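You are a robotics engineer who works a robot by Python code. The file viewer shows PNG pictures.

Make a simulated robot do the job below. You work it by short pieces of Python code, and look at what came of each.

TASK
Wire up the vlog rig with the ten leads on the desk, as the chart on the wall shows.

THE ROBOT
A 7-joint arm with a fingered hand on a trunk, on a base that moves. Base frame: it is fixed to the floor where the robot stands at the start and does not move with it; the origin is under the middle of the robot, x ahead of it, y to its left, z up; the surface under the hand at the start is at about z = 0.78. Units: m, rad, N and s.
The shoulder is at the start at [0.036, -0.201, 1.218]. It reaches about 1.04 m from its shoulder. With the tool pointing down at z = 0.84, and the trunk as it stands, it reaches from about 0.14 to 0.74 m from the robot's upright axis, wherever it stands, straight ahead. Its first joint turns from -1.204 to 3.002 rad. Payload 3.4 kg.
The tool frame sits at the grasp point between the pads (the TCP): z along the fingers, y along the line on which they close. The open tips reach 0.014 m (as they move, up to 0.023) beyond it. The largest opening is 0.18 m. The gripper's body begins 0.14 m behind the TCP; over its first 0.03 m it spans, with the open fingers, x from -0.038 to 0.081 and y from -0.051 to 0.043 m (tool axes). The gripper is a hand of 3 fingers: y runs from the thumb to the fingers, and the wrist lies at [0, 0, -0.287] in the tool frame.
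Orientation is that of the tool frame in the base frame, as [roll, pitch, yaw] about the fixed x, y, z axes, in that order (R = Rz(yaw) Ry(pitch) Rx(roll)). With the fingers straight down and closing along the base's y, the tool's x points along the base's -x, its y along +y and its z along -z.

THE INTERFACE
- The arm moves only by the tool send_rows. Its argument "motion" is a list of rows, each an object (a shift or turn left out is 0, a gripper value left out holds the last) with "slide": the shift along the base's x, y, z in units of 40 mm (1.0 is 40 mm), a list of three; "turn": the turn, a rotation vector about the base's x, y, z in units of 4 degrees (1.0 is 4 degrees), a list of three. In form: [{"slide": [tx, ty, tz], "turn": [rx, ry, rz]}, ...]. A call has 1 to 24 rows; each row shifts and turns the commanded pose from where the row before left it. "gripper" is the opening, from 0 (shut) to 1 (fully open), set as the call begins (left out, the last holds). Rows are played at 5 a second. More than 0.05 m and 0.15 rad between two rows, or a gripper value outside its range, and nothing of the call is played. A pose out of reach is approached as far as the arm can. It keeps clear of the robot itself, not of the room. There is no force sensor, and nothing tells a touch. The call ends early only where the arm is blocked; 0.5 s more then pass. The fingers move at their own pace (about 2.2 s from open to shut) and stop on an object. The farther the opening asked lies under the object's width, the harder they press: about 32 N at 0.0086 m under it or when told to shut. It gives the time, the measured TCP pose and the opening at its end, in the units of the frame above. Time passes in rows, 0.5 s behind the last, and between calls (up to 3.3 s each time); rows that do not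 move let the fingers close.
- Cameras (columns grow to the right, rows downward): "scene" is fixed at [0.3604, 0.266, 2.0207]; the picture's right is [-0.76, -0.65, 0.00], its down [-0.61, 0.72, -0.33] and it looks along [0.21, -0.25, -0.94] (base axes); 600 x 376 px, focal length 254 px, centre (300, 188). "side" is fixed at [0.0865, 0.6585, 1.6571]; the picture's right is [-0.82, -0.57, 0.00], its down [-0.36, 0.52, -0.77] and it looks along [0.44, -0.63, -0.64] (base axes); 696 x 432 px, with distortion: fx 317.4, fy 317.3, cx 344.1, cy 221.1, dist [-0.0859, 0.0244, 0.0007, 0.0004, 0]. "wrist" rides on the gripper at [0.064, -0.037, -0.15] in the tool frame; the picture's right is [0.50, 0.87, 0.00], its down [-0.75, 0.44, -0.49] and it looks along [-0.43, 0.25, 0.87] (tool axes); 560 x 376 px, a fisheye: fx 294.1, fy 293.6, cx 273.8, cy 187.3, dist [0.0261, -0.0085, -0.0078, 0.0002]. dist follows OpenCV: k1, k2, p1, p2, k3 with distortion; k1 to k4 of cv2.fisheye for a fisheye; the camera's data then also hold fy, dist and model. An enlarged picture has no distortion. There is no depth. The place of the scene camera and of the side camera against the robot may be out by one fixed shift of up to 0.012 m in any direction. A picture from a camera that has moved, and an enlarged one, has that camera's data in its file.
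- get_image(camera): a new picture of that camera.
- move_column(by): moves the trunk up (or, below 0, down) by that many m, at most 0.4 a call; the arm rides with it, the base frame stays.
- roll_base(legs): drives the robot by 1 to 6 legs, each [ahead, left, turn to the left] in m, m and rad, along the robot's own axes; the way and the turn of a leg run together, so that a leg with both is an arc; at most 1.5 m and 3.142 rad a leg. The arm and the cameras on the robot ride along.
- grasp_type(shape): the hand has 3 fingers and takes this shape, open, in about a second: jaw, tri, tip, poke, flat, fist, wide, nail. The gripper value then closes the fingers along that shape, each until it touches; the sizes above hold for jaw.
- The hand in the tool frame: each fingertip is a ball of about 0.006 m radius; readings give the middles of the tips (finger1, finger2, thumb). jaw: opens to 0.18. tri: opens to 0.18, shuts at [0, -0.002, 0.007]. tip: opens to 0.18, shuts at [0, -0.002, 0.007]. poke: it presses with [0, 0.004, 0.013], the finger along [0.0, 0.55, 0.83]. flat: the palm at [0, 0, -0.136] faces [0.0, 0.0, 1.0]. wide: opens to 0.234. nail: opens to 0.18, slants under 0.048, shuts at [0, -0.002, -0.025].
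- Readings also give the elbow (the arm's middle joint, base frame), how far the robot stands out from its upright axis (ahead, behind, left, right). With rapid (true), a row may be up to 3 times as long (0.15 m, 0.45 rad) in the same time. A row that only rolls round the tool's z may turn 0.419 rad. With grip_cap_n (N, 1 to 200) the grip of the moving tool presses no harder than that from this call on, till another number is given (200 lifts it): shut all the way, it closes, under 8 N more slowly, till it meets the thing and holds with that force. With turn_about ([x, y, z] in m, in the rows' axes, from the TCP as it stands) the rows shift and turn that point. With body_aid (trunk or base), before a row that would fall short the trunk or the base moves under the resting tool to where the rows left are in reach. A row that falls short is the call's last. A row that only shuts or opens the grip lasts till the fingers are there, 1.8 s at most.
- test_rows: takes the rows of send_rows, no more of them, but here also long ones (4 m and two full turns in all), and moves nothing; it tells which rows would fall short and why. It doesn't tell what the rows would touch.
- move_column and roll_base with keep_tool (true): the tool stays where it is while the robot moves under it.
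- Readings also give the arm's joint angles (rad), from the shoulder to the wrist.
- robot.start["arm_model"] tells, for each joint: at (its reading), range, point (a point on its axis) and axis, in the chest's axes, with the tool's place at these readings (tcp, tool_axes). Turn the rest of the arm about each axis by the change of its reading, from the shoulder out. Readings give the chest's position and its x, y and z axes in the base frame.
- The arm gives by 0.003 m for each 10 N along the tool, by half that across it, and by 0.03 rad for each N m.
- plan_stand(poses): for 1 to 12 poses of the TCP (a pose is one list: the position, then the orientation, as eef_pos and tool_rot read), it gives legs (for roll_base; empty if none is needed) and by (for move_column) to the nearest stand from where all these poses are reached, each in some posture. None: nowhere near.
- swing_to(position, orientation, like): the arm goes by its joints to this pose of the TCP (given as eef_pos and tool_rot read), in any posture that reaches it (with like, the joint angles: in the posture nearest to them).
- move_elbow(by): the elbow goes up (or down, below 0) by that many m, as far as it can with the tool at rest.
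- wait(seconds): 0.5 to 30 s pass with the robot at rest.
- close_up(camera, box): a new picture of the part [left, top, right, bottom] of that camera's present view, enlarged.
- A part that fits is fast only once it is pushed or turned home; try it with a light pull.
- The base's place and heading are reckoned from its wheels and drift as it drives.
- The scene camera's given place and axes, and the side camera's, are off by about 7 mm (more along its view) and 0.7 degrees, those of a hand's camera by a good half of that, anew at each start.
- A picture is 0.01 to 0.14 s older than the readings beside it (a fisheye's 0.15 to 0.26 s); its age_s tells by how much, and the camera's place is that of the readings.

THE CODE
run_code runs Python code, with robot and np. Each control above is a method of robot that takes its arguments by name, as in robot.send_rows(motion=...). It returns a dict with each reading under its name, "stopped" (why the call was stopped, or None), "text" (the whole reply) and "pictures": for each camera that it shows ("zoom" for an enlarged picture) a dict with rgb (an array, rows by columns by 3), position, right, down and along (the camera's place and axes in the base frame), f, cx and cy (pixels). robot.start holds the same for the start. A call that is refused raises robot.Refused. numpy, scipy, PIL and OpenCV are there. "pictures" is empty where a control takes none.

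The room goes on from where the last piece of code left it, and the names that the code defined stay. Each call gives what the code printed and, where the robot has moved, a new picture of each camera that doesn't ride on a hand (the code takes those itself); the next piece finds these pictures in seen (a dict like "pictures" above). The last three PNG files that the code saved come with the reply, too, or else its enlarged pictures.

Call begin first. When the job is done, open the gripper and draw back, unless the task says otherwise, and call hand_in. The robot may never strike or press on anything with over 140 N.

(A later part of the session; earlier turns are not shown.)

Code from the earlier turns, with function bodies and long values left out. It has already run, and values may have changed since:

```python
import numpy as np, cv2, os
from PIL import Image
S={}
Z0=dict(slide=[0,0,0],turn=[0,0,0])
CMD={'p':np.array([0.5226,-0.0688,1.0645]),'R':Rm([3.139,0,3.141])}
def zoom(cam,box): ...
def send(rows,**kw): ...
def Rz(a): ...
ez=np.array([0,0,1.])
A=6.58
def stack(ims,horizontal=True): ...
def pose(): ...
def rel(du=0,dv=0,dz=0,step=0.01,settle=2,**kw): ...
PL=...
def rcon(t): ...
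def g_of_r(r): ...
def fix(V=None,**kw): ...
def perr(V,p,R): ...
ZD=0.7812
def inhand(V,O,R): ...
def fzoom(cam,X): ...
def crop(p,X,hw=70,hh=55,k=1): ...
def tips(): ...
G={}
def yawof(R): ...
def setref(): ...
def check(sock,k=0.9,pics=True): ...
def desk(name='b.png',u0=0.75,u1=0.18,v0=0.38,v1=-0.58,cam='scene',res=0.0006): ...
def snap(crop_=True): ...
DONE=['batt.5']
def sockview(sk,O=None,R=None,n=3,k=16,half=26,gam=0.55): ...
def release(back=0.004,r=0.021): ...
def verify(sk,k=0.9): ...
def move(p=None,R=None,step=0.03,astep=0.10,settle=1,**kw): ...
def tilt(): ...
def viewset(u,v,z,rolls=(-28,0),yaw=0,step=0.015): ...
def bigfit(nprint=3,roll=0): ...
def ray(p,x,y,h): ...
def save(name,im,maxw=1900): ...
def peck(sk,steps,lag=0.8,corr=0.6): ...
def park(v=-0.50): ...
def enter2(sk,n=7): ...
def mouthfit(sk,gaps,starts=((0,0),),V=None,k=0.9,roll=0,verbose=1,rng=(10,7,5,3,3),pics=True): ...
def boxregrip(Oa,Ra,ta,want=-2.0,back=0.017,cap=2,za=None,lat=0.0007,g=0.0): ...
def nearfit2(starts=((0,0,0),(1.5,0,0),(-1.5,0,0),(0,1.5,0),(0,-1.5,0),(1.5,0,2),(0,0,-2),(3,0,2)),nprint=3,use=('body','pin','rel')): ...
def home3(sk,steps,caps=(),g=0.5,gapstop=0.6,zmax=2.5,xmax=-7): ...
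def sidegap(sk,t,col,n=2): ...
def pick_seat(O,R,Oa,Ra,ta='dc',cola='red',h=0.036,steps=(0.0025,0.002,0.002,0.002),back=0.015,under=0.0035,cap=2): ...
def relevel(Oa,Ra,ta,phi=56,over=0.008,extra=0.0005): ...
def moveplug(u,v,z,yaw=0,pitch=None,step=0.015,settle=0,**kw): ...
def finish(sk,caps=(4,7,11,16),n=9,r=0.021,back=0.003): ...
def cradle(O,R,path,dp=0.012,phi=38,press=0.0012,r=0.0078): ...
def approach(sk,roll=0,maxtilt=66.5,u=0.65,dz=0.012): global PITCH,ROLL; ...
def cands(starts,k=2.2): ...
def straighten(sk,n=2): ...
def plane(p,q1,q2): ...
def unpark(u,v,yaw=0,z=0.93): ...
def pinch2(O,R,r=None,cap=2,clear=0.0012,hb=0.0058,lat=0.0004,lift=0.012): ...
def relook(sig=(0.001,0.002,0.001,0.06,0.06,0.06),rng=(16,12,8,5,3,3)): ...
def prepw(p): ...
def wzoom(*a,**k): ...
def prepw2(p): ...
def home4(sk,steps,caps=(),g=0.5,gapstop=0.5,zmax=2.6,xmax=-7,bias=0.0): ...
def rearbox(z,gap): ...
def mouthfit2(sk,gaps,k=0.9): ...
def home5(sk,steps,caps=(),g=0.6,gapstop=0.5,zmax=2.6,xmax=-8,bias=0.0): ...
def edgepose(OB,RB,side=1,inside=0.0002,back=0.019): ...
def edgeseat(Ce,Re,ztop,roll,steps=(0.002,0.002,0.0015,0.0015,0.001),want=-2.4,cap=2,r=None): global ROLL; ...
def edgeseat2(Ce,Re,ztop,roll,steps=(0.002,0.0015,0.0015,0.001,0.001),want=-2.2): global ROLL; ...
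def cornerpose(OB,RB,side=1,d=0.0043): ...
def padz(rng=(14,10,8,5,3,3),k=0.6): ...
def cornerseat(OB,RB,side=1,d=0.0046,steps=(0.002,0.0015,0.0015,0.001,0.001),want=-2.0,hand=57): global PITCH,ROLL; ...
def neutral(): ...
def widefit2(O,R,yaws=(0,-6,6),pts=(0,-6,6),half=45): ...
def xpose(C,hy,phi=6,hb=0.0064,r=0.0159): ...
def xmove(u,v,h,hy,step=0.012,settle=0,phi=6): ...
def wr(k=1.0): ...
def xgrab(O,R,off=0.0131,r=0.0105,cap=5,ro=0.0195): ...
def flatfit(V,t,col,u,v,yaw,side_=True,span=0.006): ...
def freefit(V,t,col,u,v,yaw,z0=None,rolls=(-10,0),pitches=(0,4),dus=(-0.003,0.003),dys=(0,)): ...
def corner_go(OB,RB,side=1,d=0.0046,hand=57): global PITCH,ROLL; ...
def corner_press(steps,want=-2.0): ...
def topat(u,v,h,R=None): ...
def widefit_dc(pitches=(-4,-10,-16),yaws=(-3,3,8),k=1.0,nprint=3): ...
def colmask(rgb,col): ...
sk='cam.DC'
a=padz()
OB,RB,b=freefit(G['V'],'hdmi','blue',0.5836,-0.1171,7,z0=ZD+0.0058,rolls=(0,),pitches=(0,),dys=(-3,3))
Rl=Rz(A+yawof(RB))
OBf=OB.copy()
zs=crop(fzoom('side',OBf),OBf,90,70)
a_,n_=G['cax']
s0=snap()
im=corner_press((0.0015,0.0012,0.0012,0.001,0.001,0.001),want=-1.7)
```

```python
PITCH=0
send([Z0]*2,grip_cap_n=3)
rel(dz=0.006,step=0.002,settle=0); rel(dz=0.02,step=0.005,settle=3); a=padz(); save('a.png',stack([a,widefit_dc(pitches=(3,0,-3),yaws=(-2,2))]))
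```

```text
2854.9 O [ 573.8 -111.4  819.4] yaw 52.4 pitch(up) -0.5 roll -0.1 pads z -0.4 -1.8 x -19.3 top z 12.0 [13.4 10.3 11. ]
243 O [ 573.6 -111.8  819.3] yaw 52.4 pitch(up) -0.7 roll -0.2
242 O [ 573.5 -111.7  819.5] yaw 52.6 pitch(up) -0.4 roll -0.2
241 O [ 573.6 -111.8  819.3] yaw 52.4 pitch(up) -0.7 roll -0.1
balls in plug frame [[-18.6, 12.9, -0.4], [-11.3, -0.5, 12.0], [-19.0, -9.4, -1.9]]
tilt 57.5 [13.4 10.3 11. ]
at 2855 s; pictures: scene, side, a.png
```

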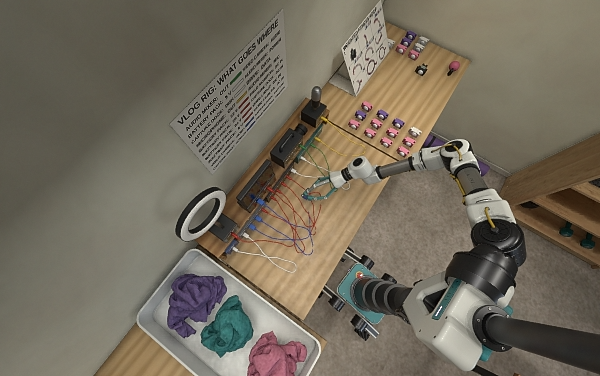

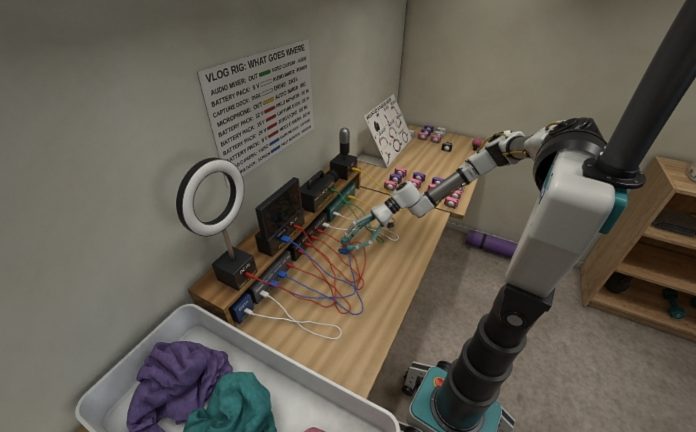

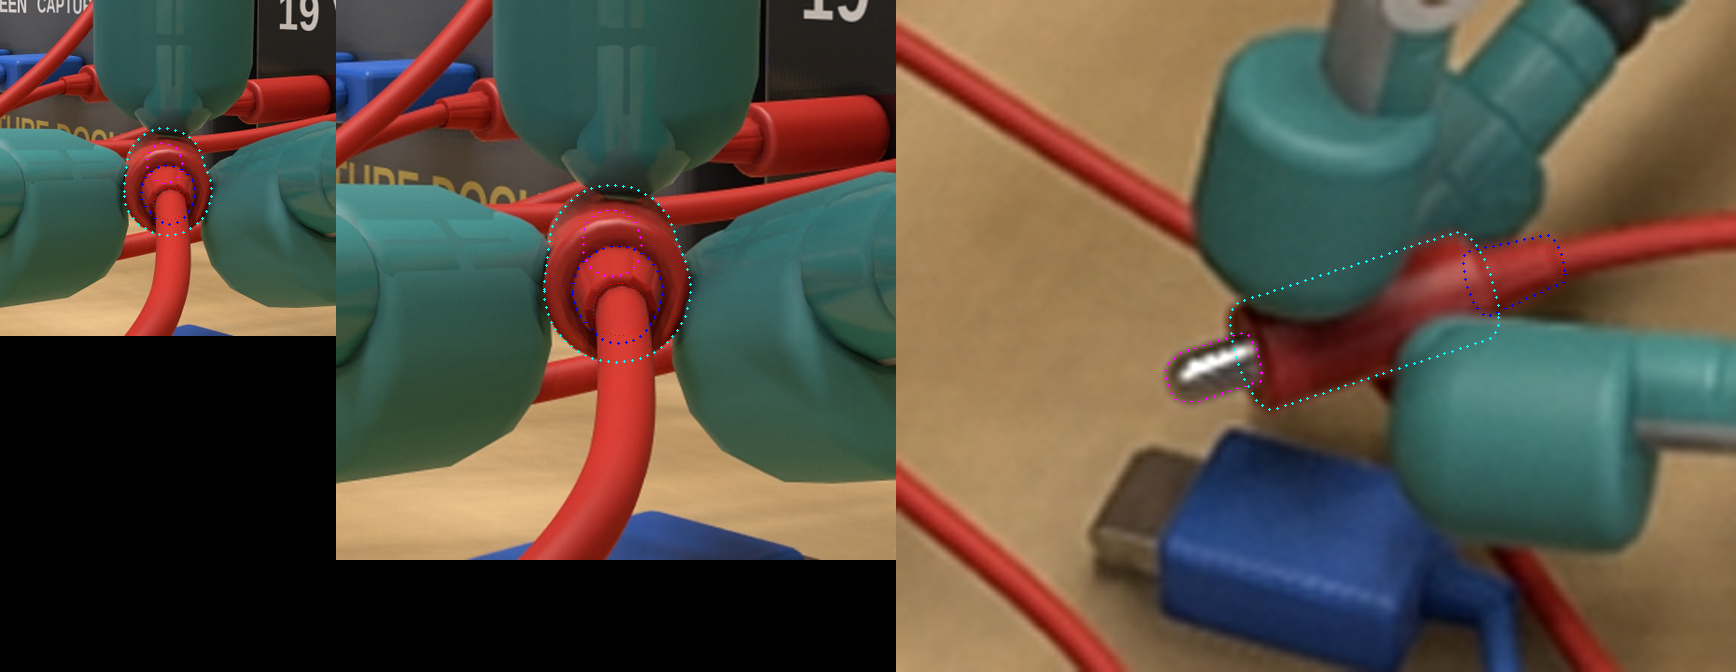

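```python
moveplug(0.555,-0.15,ZD+0.06,35,step=0.012); moveplug(0.52,-0.24,ZD+0.075,10,step=0.015,settle=1); a=padz()
z1=zoom('side',[300,190,420,310])['rgb']
if a is not None:
    moveplug(0.51,-0.39,ZD+0.075,-5,step=0.015,settle=2); b=padz(); z2=zoom('side',[300,190,420,310])['rgb']
    save('a.png',stack([a,b,wr(1.2)])); save('c.png',stack([z1,z2]))
```

```text
WEAK localisation 0
2858.8 O [ 520.4 -239.9  857.7] yaw 9.8 pitch(up) 2.5 roll -0.0 pads z -1.7 -1.9 x -18.3 top z 11.6 [12.9 10.3 11. ]
WEAK localisation 1
2861.3 O [ 510.2 -390.3  857.6] yaw -5.7 pitch(up) -0.1 roll -0.2 pads z -1.6 -1.8 x -18.3 top z 11.6 [12.9 10.3 11. ]
at 2861 s; pictures: scene, side, a.png, c.png
```

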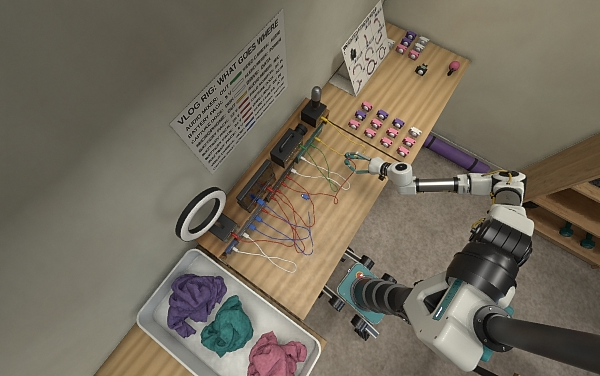

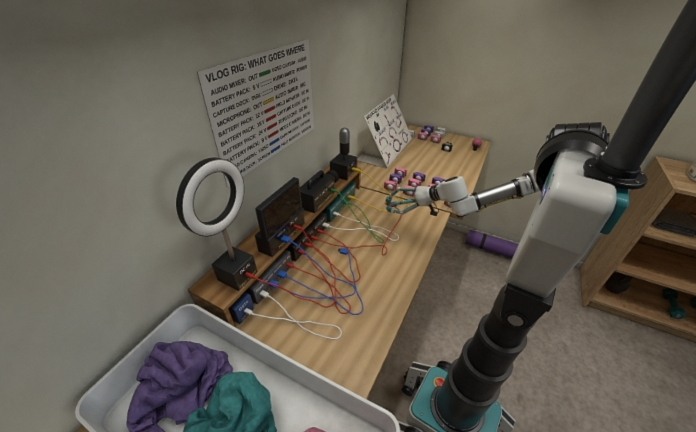

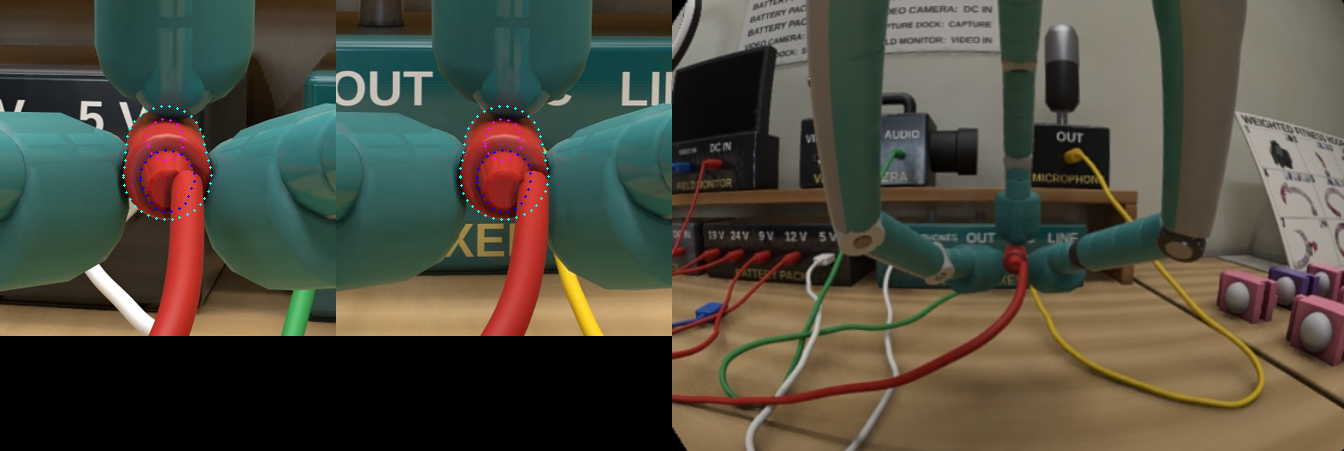

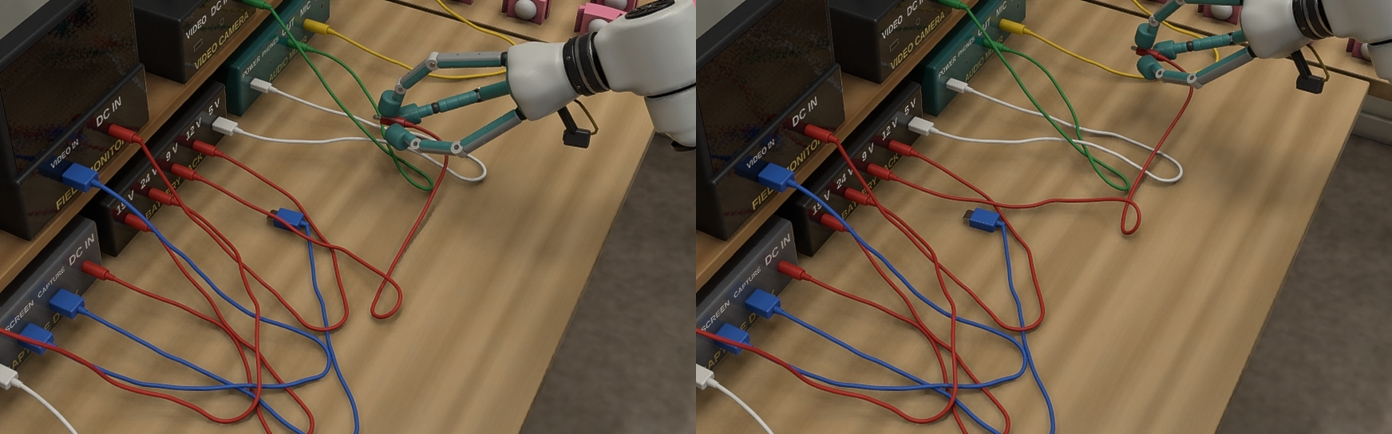

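```python
moveplug(0.56,-0.37,0.92,0,step=0.015); moveplug(0.60,-0.30,0.935,8,step=0.015); moveplug(0.62,-0.225,0.935,15,step=0.015,settle=2)
V=fix(maxt=6); print(V['n'],perr(V,*pose())[0]); a=padz(); save('a.png',stack([a,wr(1.2)])); z=zoom('side',[300,170,420,290]); Image.fromarray(z['rgb']).save('c.png')
```

```text
102 [-0.66 -0.54 -0.01]
2866.7 O [ 619.8 -226.1  933.2] yaw 15.9 pitch(up) -5.6 roll -0.1 pads z -2.7 -2.6 x -18.1 top z 11.6 [12.2 10.3 11. ]
at 2867 s; pictures: scene, side, a.png, c.png
```

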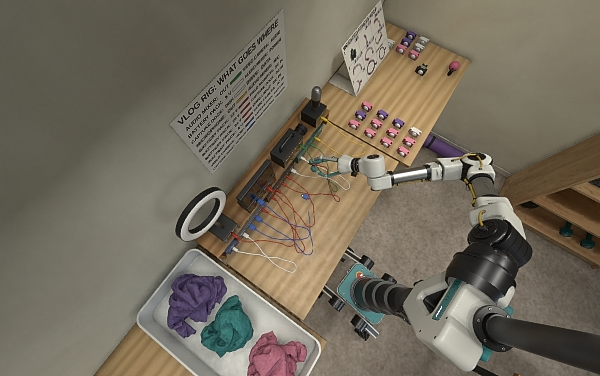

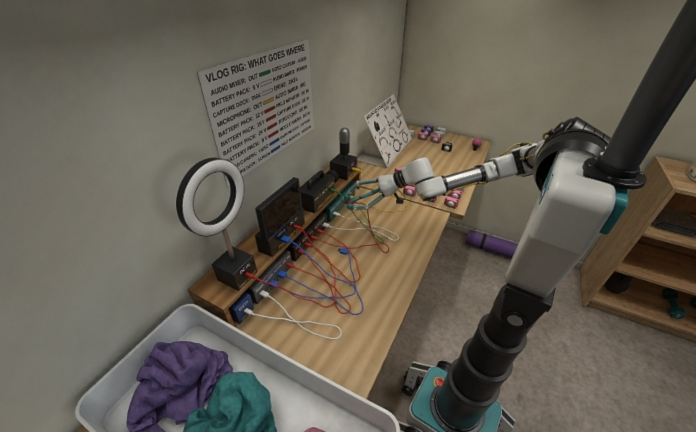

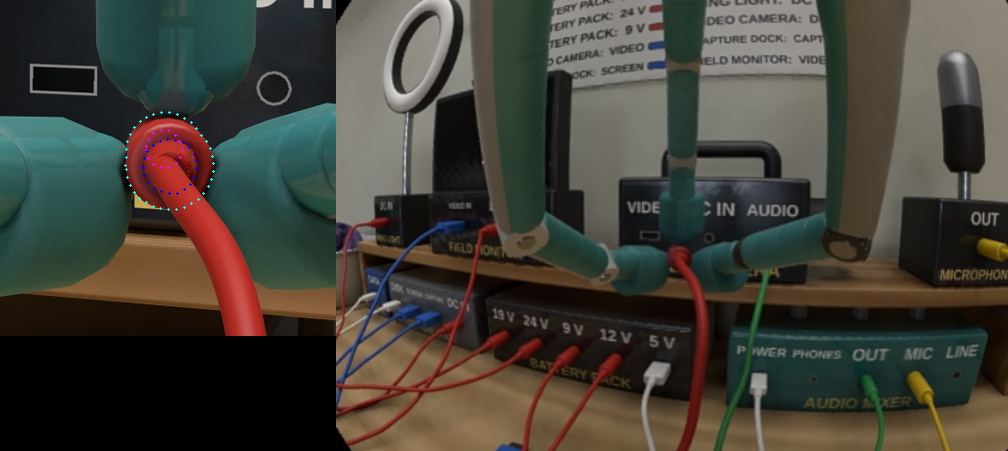

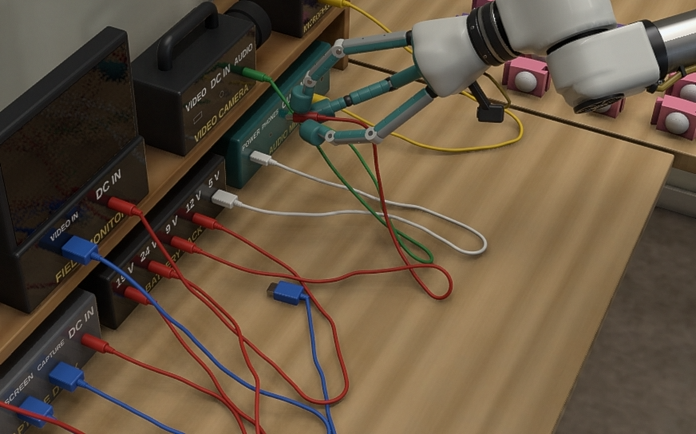

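```python
viewset(0.625,-0.215,0.935,yaw=15); im=bigfit(); save('b.png',im)
O1,R1=approach(sk,roll=8,maxtilt=76,dz=0.004); save('a.png',G['im'])
res=cands([(0,0),(-1.5,-2),(1.5,2)]); save('c.png',G['im'])
```

```text
n [102, 109]
 fit 0body:35/47 0rel:48/56 1body:44/44 1pin:16/17 2body:28/28 2pin:14/15 sd [0.12 0.06 0.07 0.01 0.19 0.15]
sc 371 O [ 626.  -215.8  935.6] yaw 14.8 pitch(up) -0.1 roll 0.3
sc 368 O [ 625.9 -215.8  935.5] yaw 14.7 pitch(up) -0.3 roll 0.2
sc 364 O [ 626.  -215.9  935.6] yaw 14.5 pitch(up) -0.1 roll -0.1
balls in plug frame [[-18.4, 11.2, -2.7], [-13.1, -0.7, 11.7], [-20.2, -9.5, -2.6]]
tilt 60.7
PITCH 0.0
2873.1 tip [-53.58   0.24   4.26] gap 62.6 ypr 0.5 0.0 7.8 rear shift left -0.01 up -0.11 (0.90) [12.2 10.3 11. ] n 102
2875.3 tip [-12.3   -0.49   0.27] gap 21.3 ypr -0.3 -0.1 7.8 rear shift left 0.02 up -0.28 (0.92) [12.2 10.3 11. ] n 80
2876.8 tip [-4.13  1.17 -0.38] gap 13.1 ypr 0.1 0.0 8.3 rear shift left -0.01 up -0.30 (0.92) [12.2 10.3 11. ] n 76
2877.9 tip [-2.44  0.47 -0.06] gap 11.4 ypr 0.1 -0.0 8.3 rear shift left -0.03 up -0.34 (0.91) [12.2 10.3 11. ] n 75
2878.6 tip [-2.08  0.14 -0.46] gap 11.1 ypr 0.1 0.0 8.3 rear shift left -0.03 up -0.32 (0.92) [12.2 10.3 11. ] n 75
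2879.3 tip [-2.    0.13 -0.35] gap 11.0 ypr 0.1 0.0 8.4 rear shift left -0.07 up -0.28 (0.90) [12.2 10.3 11. ] n 76
2879.3 tip [-2.01  0.13 -0.35] gap 11.0 ypr 0.1 0.0 8.4 rear shift left -0.07 up -0.28 (0.90) [12.2 10.3 11. ] n 75
sc 219 O [ 700.7 -227.8  931.3] yaw 0.3 pitch(up) 0.6 roll 8.4 tip [-2.49  0.28 -0.11]
sc 212 O [ 700.7 -227.8  931.3] yaw 0.4 pitch(up) 0.7 roll 6.4 tip [-2.49  0.3  -0.08]
sc 210 O [ 700.7 -227.9  931.3] yaw 0.3 pitch(up) 0.7 roll 8.4 tip [-2.47  0.27 -0.1 ]
0 sc 206 O [ 700.7 -227.8  931.3] yaw 0.4 pitch(up) 0.6 roll 8.4 tip [-2.49  0.31 -0.13]
1 sc 214 O [ 700.8 -228.   931.3] yaw -0.1 pitch(up) 0.6 roll 8.4 tip [-2.35  0.03 -0.15]
2 sc 210 O [ 700.7 -227.8  931.3] yaw 0.4 pitch(up) 0.7 roll 8.4 tip [-2.47  0.33 -0.11]
at 2879 s; pictures: scene, side, b.png, a.png, c.png
```

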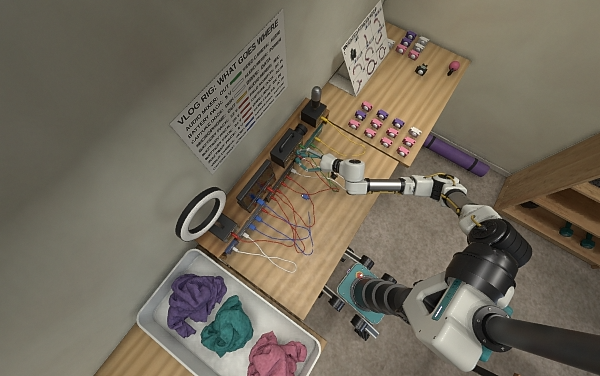

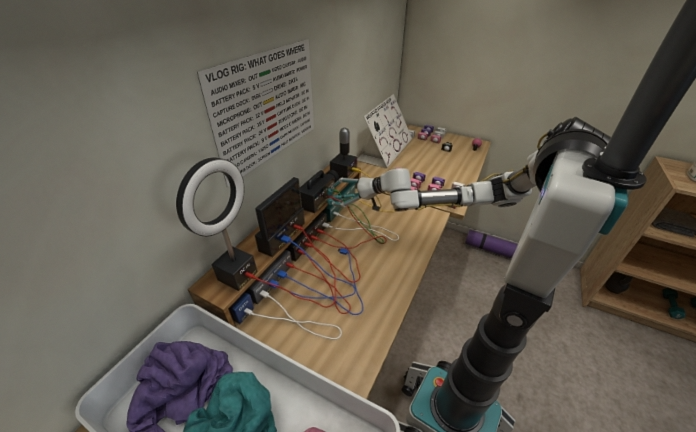

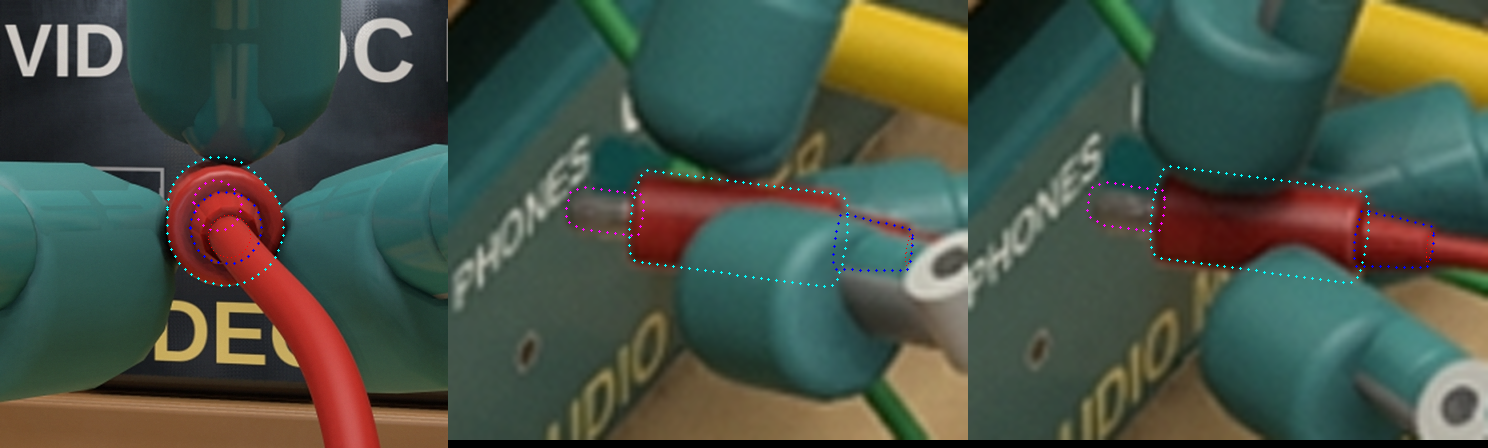

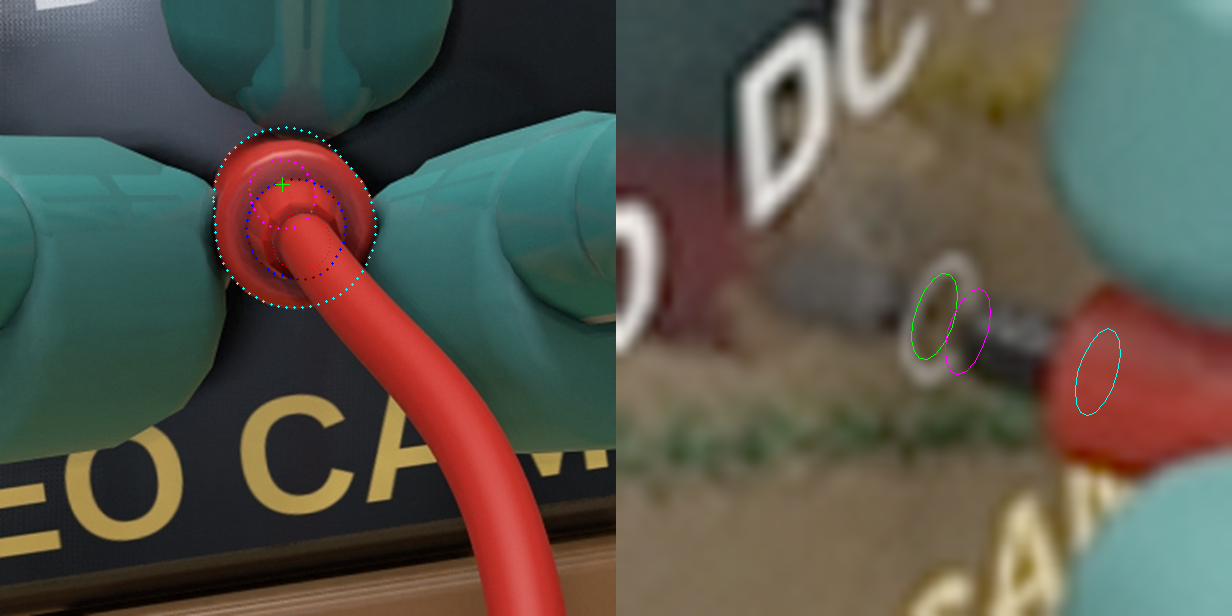

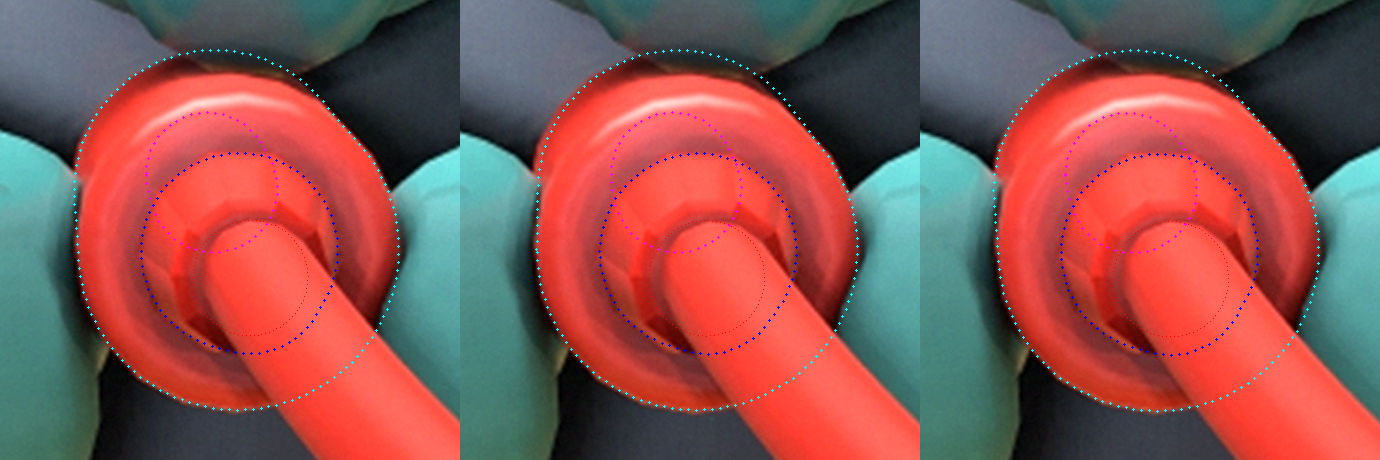

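```python
_,O1,R1=res[0]; G['H']=inhand(G['V'],O1,R1); G['O'],G['R']=O1,R1; setref(); check(sk,pics=False)
im=enter2(sk); save('a.png',im); im=mouthfit(sk,(5,6,7,8)); save('b.png',im)
```

```text
2879.3 tip [-2.48  0.31 -0.13] gap 11.5 ypr 0.4 0.6 8.4 rear shift left 0.00 up -0.00 (0.99) [12.2 10.3 11. ] n 75
2880.0 tip [-2.13 -0.06  0.37] gap 11.1 ypr 0.4 0.6 8.4 rear shift left 0.03 up -0.06 (0.98) [12.2 10.3 11. ] n 77
2880.7 tip [-1.94 -0.29  0.59] gap 10.9 ypr 0.4 0.6 8.3 rear shift left -0.02 up -0.07 (0.82) [12.2 10.3 11. ] n 74
2881.4 tip [-0.91  0.21  0.31] gap 9.9 ypr 0.4 0.6 8.3 rear shift left 0.07 up -0.05 (0.89) [12.2 10.3 11. ] n 75
2882.3 tip [-0.88  0.25 -0.01] gap 9.9 ypr 0.4 0.6 8.3 rear shift left 0.00 up -0.14 (0.83) [12.2 10.3 11. ] n 73
   SIDE gap 9.9 (moved 0.0, z 0.0) ncc 1.00
2883.1 tip [-1.11  0.66 -0.73] gap 10.1 ypr 0.4 0.6 8.3 rear shift left -0.02 up -0.13 (0.88) [12.2 10.3 11. ] n 72
   SIDE gap 10.0 (moved -0.2, z -0.3) ncc 0.99
2884.0 tip [ 0.37 -0.06 -0.38] gap 8.6 ypr 0.4 0.6 8.4 rear shift left -0.09 up -0.56 (0.83) [12.2 10.3 11. ] n 72
   SIDE gap 9.0 (moved 0.9, z -0.3) ncc 0.99
2884.9 tip [ 0.93 -0.18  0.46] gap 8.1 ypr 0.4 0.6 8.4 rear shift left -0.08 up -0.30 (0.88) [12.2 10.3 11. ] n 73
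   SIDE gap 8.4 (moved 1.5, z 0.5) ncc 0.99
2885.8 tip [1.19 0.08 0.5 ] gap 7.8 ypr 0.4 0.6 8.3 rear shift left -0.02 up -0.36 (0.91) [12.2 10.3 11. ] n 74
   SIDE gap 8.4 (moved 1.5, z 0.7) ncc 0.99
  blocked
balls in plug frame [[-17.8, 11.2, -2.6], [-12.5, -0.8, 11.7], [-19.8, -9.5, -2.5]]
2885.8 MOUTH sc 123 gap 8.4 5] yaw 0.4 pitch(up) 0.3 roll -0.0 rear [-0.16 -0.09] pads x -18.2 z -0.7 -3.6 top x -12.0
at 2886 s; pictures: scene, side, a.png, b.png
```

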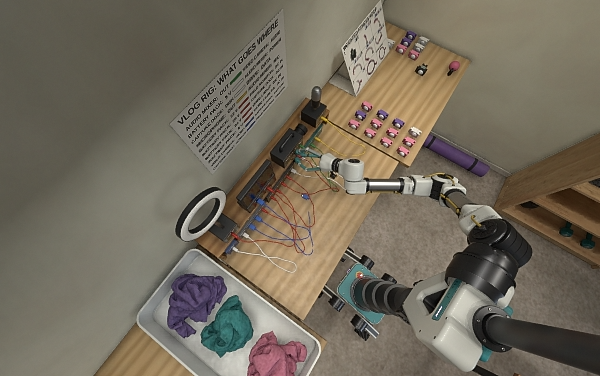

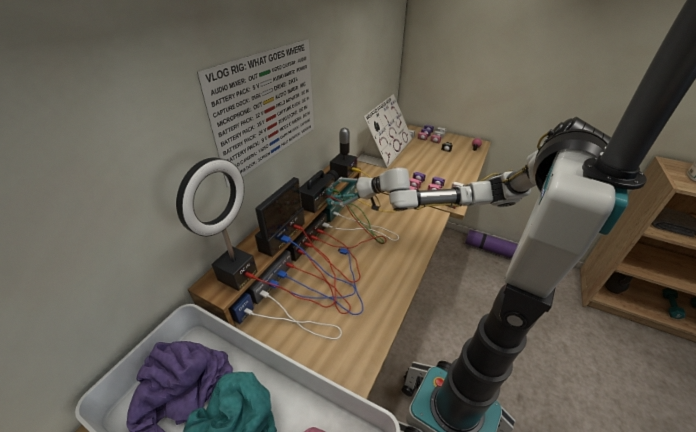

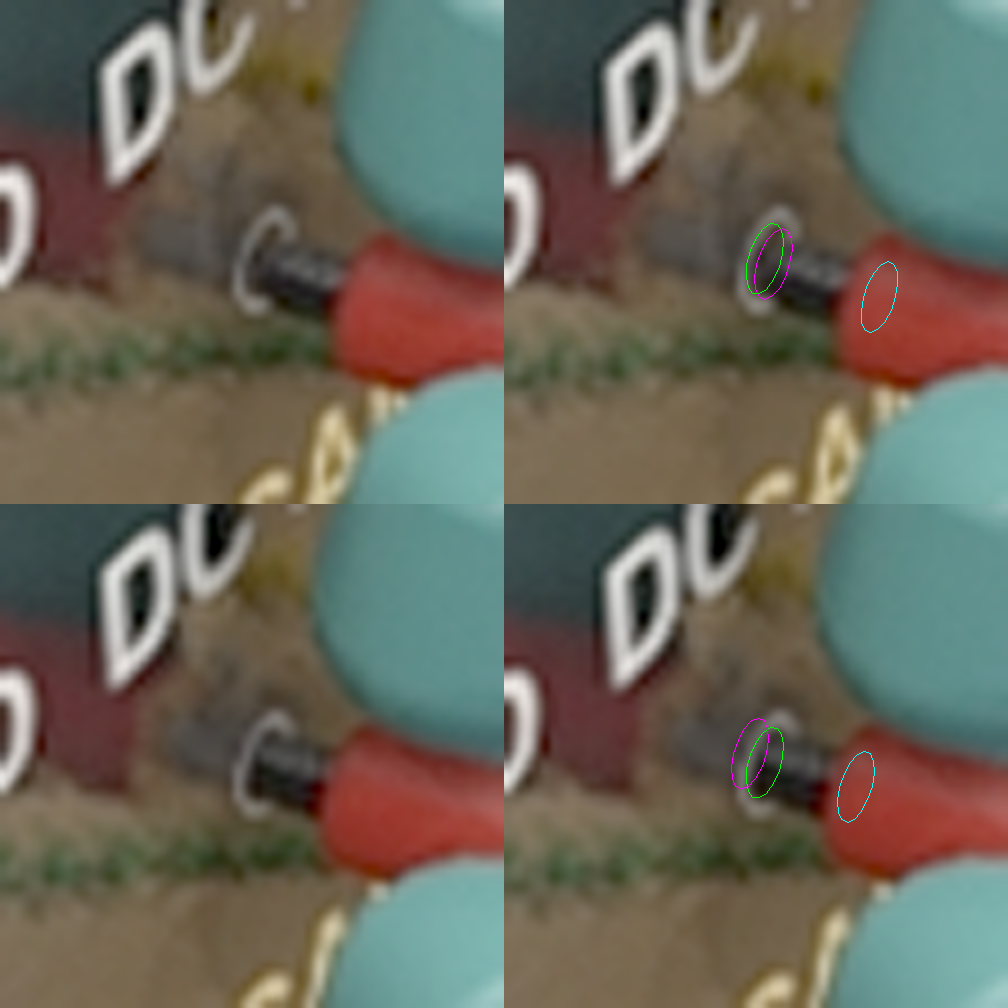

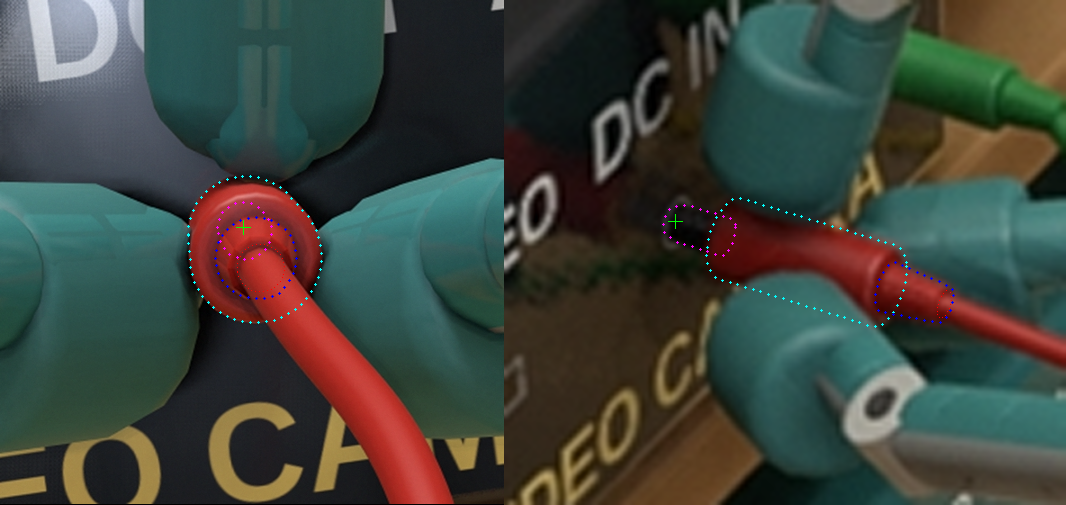

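```python
for i in range(1):
    rel(du=0.001,step=0.001,settle=2); im=mouthfit(sk,(G['gap']-1,G['gap'],G['gap']-2))
save('b.png',im); save('a.png',sockview(sk,G['O'],G['R'],half=28,k=9))
```

```text
2886.5 MOUTH sc 150 gap 8.2 5] yaw 1.7 pitch(up) 1.5 roll -0.0 rear [-0.79 -0.69] pads x -18.0 z -1.0 -3.5 top x -11.2
at 2887 s; pictures: scene, side, b.png, a.png
```

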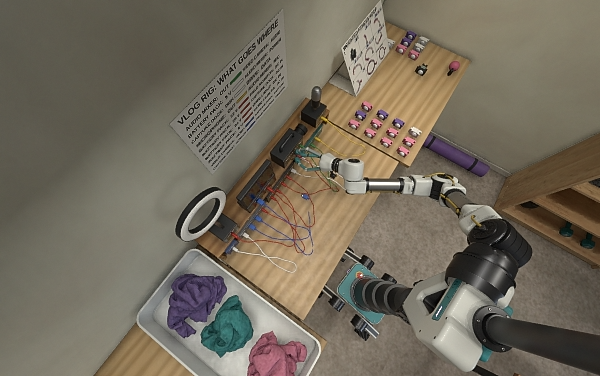

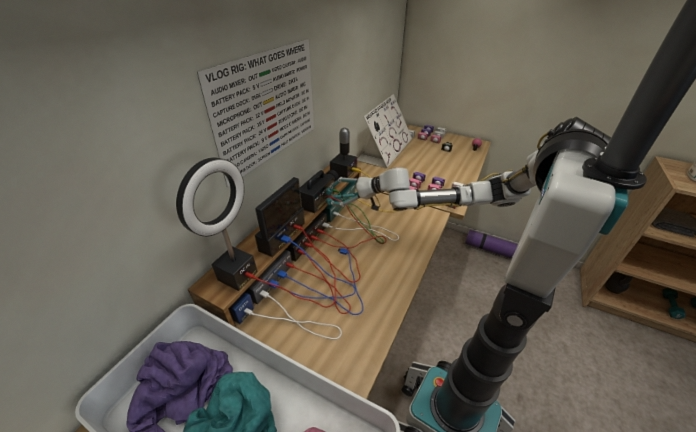

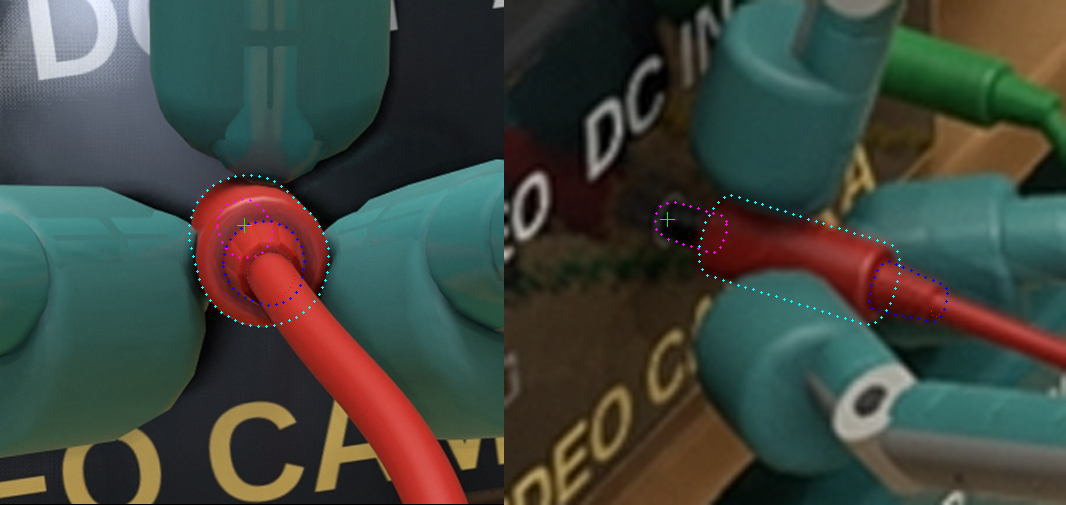

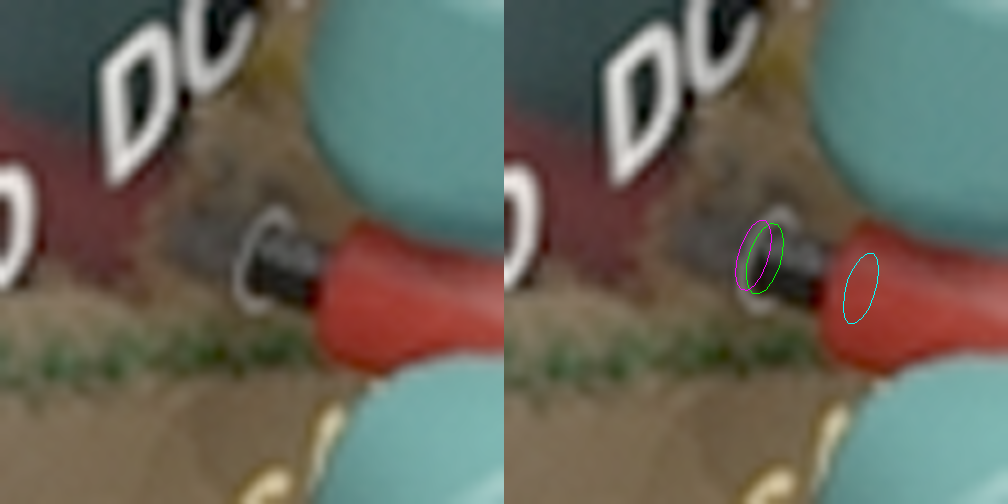

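```python
straighten(sk,n=3)
im=home3(sk,[0.0012,0.0015],caps=(4,7,11,16)); save('a.png',im); print(tips())
```

```text
2887.2 MOUTH sc 135 gap 7.9 5] yaw 1.8 pitch(up) -0.0 roll 0.0 rear [-0.54  0.03] pads x -17.7 z -0.9 -3.4 top x -11.3
2890.2 MOUTH sc 67 gap 7.8  yaw -0.7 pitch(up) -3.7 roll -0.0 rear [0.3 1.7] pads x -17.6 z 1.8 -3.2 top x -13.5
2891.5 MOUTH sc 57 gap 7.2 5] yaw 0.7 pitch(up) -2.1 roll 0.0 rear [-0.3   0.98] pads x -17.7 z 2.9 -1.6 top x -13.3
2892.6 MOUTH sc 64 gap 7.0  yaw -2.9 pitch(up) -4.5 roll -0.1 rear [1.33 2.05] pads x -17.5 z 1.9 -2.7 top x -13.3
[12.1  7.7  8.9]
at 2893 s; pictures: scene, side, a.png
```

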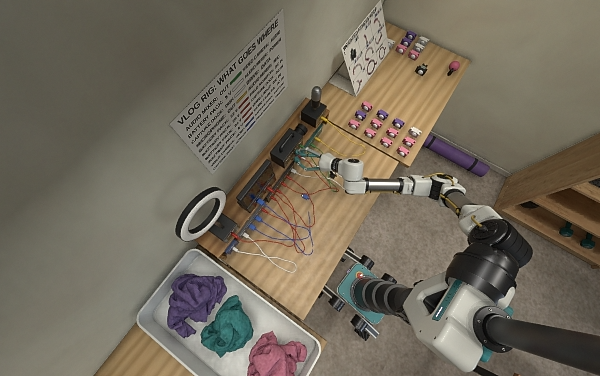

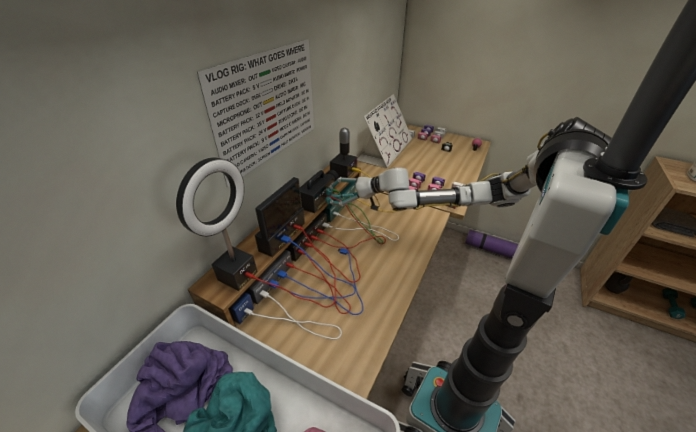

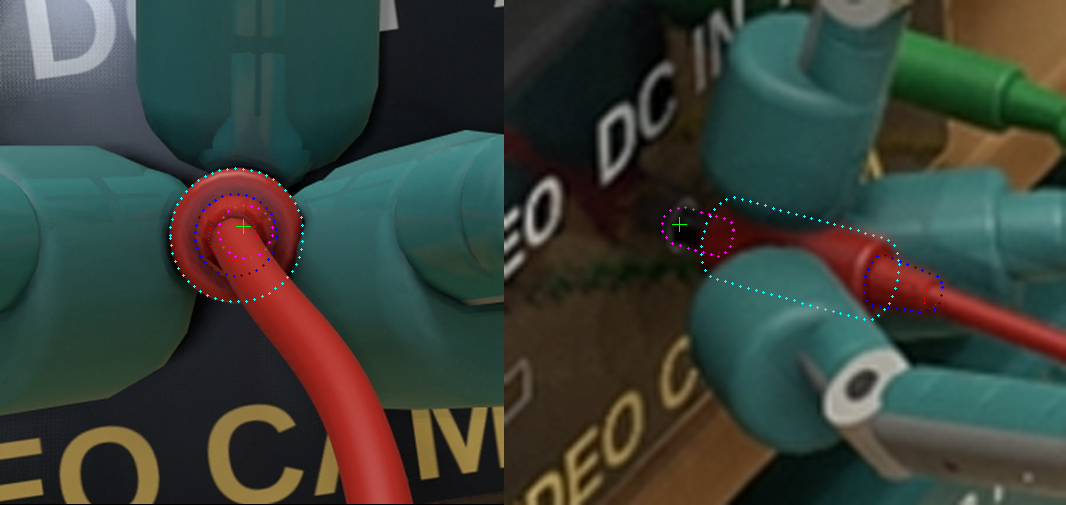

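```python
straighten(sk,n=3)
im=home3(sk,[0.0015,0.002,0.002,0.002,0.002,0.002,0.002]); save('a.png',im); print(G['gap'])
```

```text
2893.5 MOUTH sc 58 gap 6.8 ] yaw 0.8 pitch(up) -0.3 roll -0.0 rear [-0.35 -0.08] pads x -17.0 z 1.3 -1.7 top x -14.0
2894.4 MOUTH sc 80 gap 6.7 5] yaw 0.0 pitch(up) -1.2 roll 0.0 rear [-0.01  0.54] pads x -16.9 z 0.7 -2.7 top x -14.0
2895.7 MOUTH sc 66 gap 4.7 5] yaw 0.8 pitch(up) 0.3 roll -0.0 rear [-0.35 -0.12] pads x -17.4 z 0.9 -2.4 top x -14.2
2897.4 MOUTH sc 61 gap 4.1 5] yaw 0.5 pitch(up) -0.3 roll 0.0 rear [-0.24  0.15] pads x -16.9 z 0.8 -2.5 top x -13.8
2899.1 MOUTH sc 60 gap 1.0  yaw -0.1 pitch(up) -1.4 roll -0.0 rear [0.04 0.65] pads x -17.1 z 1.1 -2.9 top x -14.2
2900.8 MOUTH sc 61 gap -2.8 5] yaw 0.9 pitch(up) -1.1 roll 0.0 rear [-0.4   0.53] pads x -20.3 z 1.1 -3.1 top x -15.8
-2.761767790766312
at 2901 s; pictures: scene, side, a.png
```

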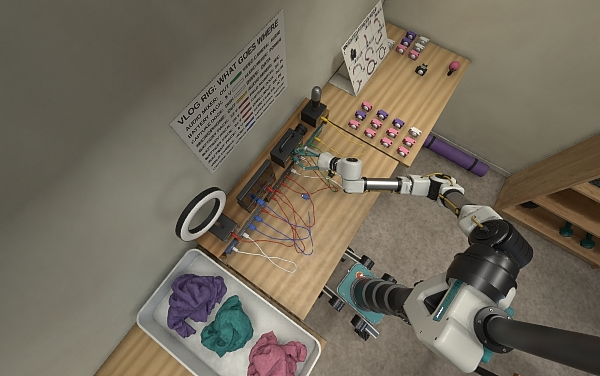

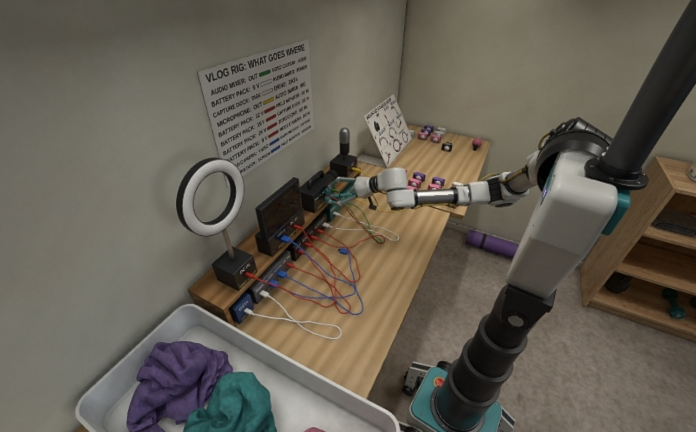

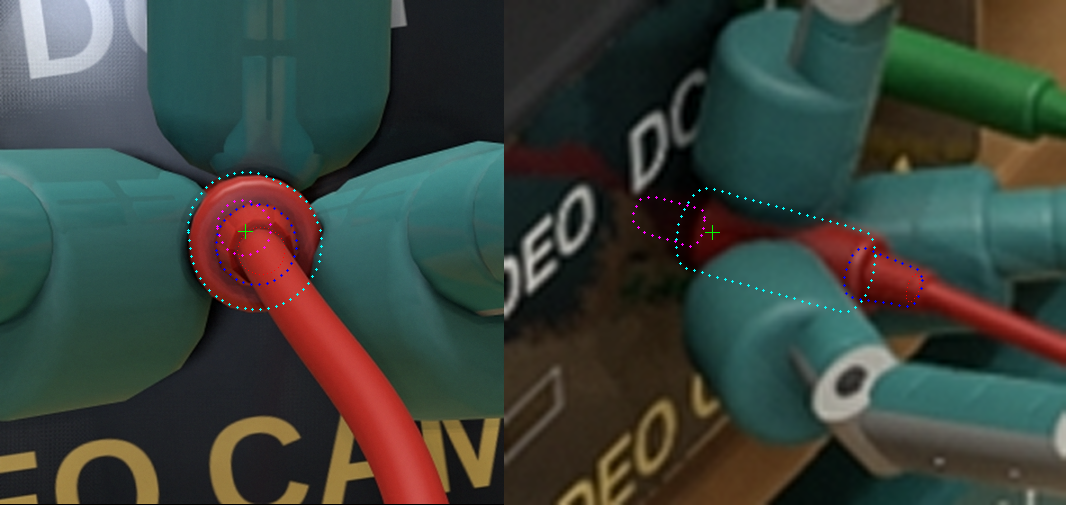

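```python
G['gap']=0.3; rel(du=0.0012,step=0.001,settle=2); release(back=0.003,r=0.021); im2=verify(sk); save('a.png',stack([im2,wr(1.3)]))
```

```text
VERIFY sc 232 O [ 711.6 -228.   931.7] yaw 0.0 pitch(up) 1.9 roll -0.0 gap 0.5 [(215, np.float64(0.1)), (214, np.float64(0.3))]
at 2909 s; pictures: scene, side, a.png
```

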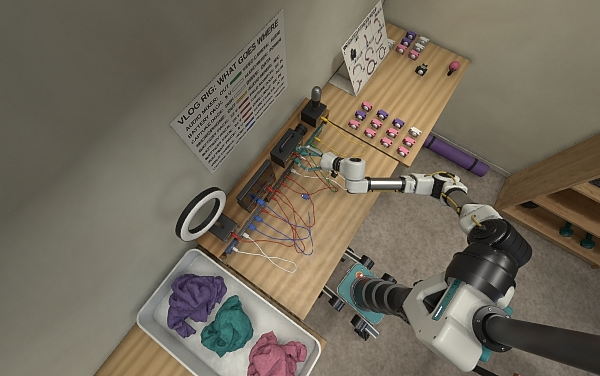

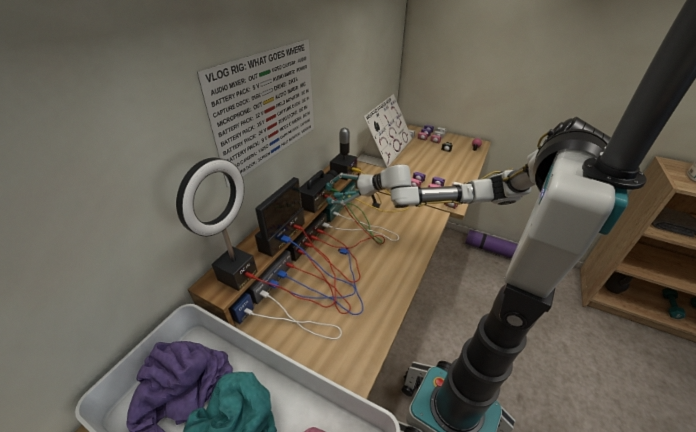

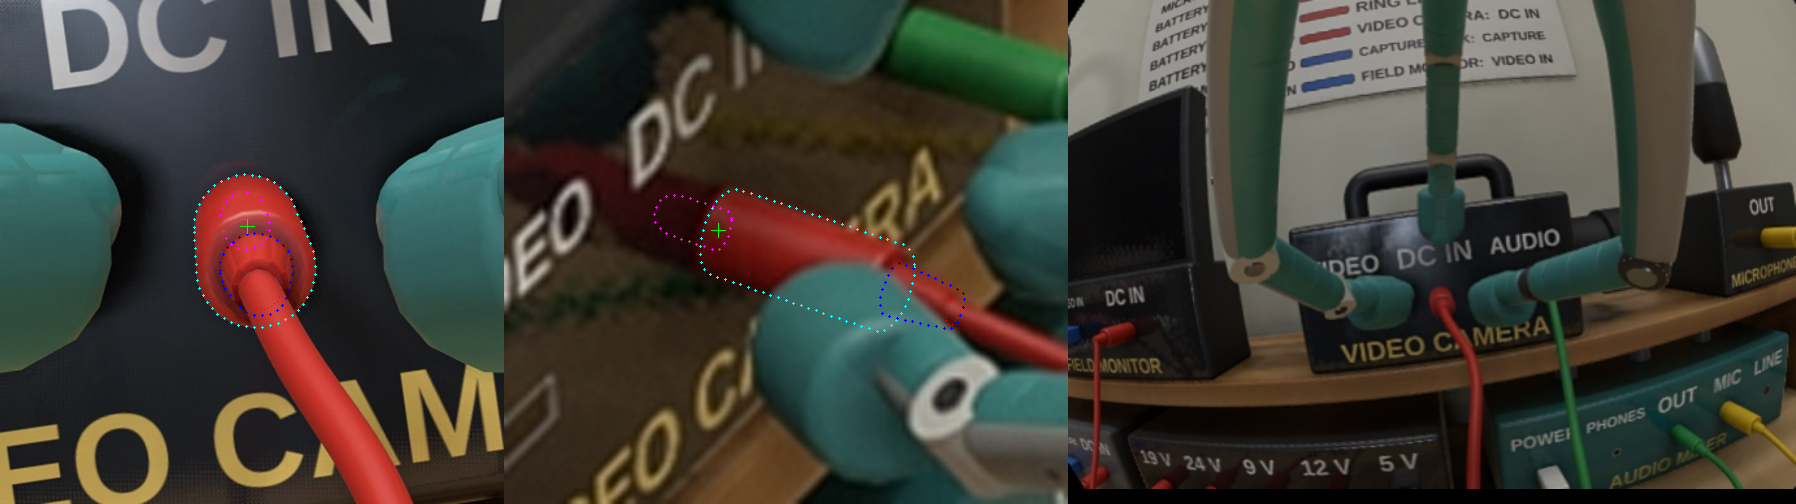

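```python
DONE.append('cam.DC'); ROLL=0; PITCH=0
park(-0.48); print(S['elbow']); save('a.png',stack([sidegap('cam.DC','dc','red'),sidegap('cam.AUDIO',[k for k in PL if PL[k]['kind']=='cyl' and k not in ('dc','xlr')][0],'green')])); print(list(PL)); desk('b.png',v0=0.2,v1=-0.35,u1=0.35,res=0.00035)
z=zoom('side',[300,190,420,310]); Image.fromarray(z['rgb']).save('c.png')
```

```text
[0.0538, -0.509, 1.2553]
cam.DC [(158, 0.0), (155, 0.07), (153, 0.12), (151, 0.11)]
cam.AUDIO [(186, 0.41), (184, 0.26), (182, 0.38), (172, 0.29)]
['dc', 'j35', 'j63', 'usba', 'usbc', 'hdmi', 'cord']
at 2914 s; pictures: scene, side, a.png, b.png, c.png
```

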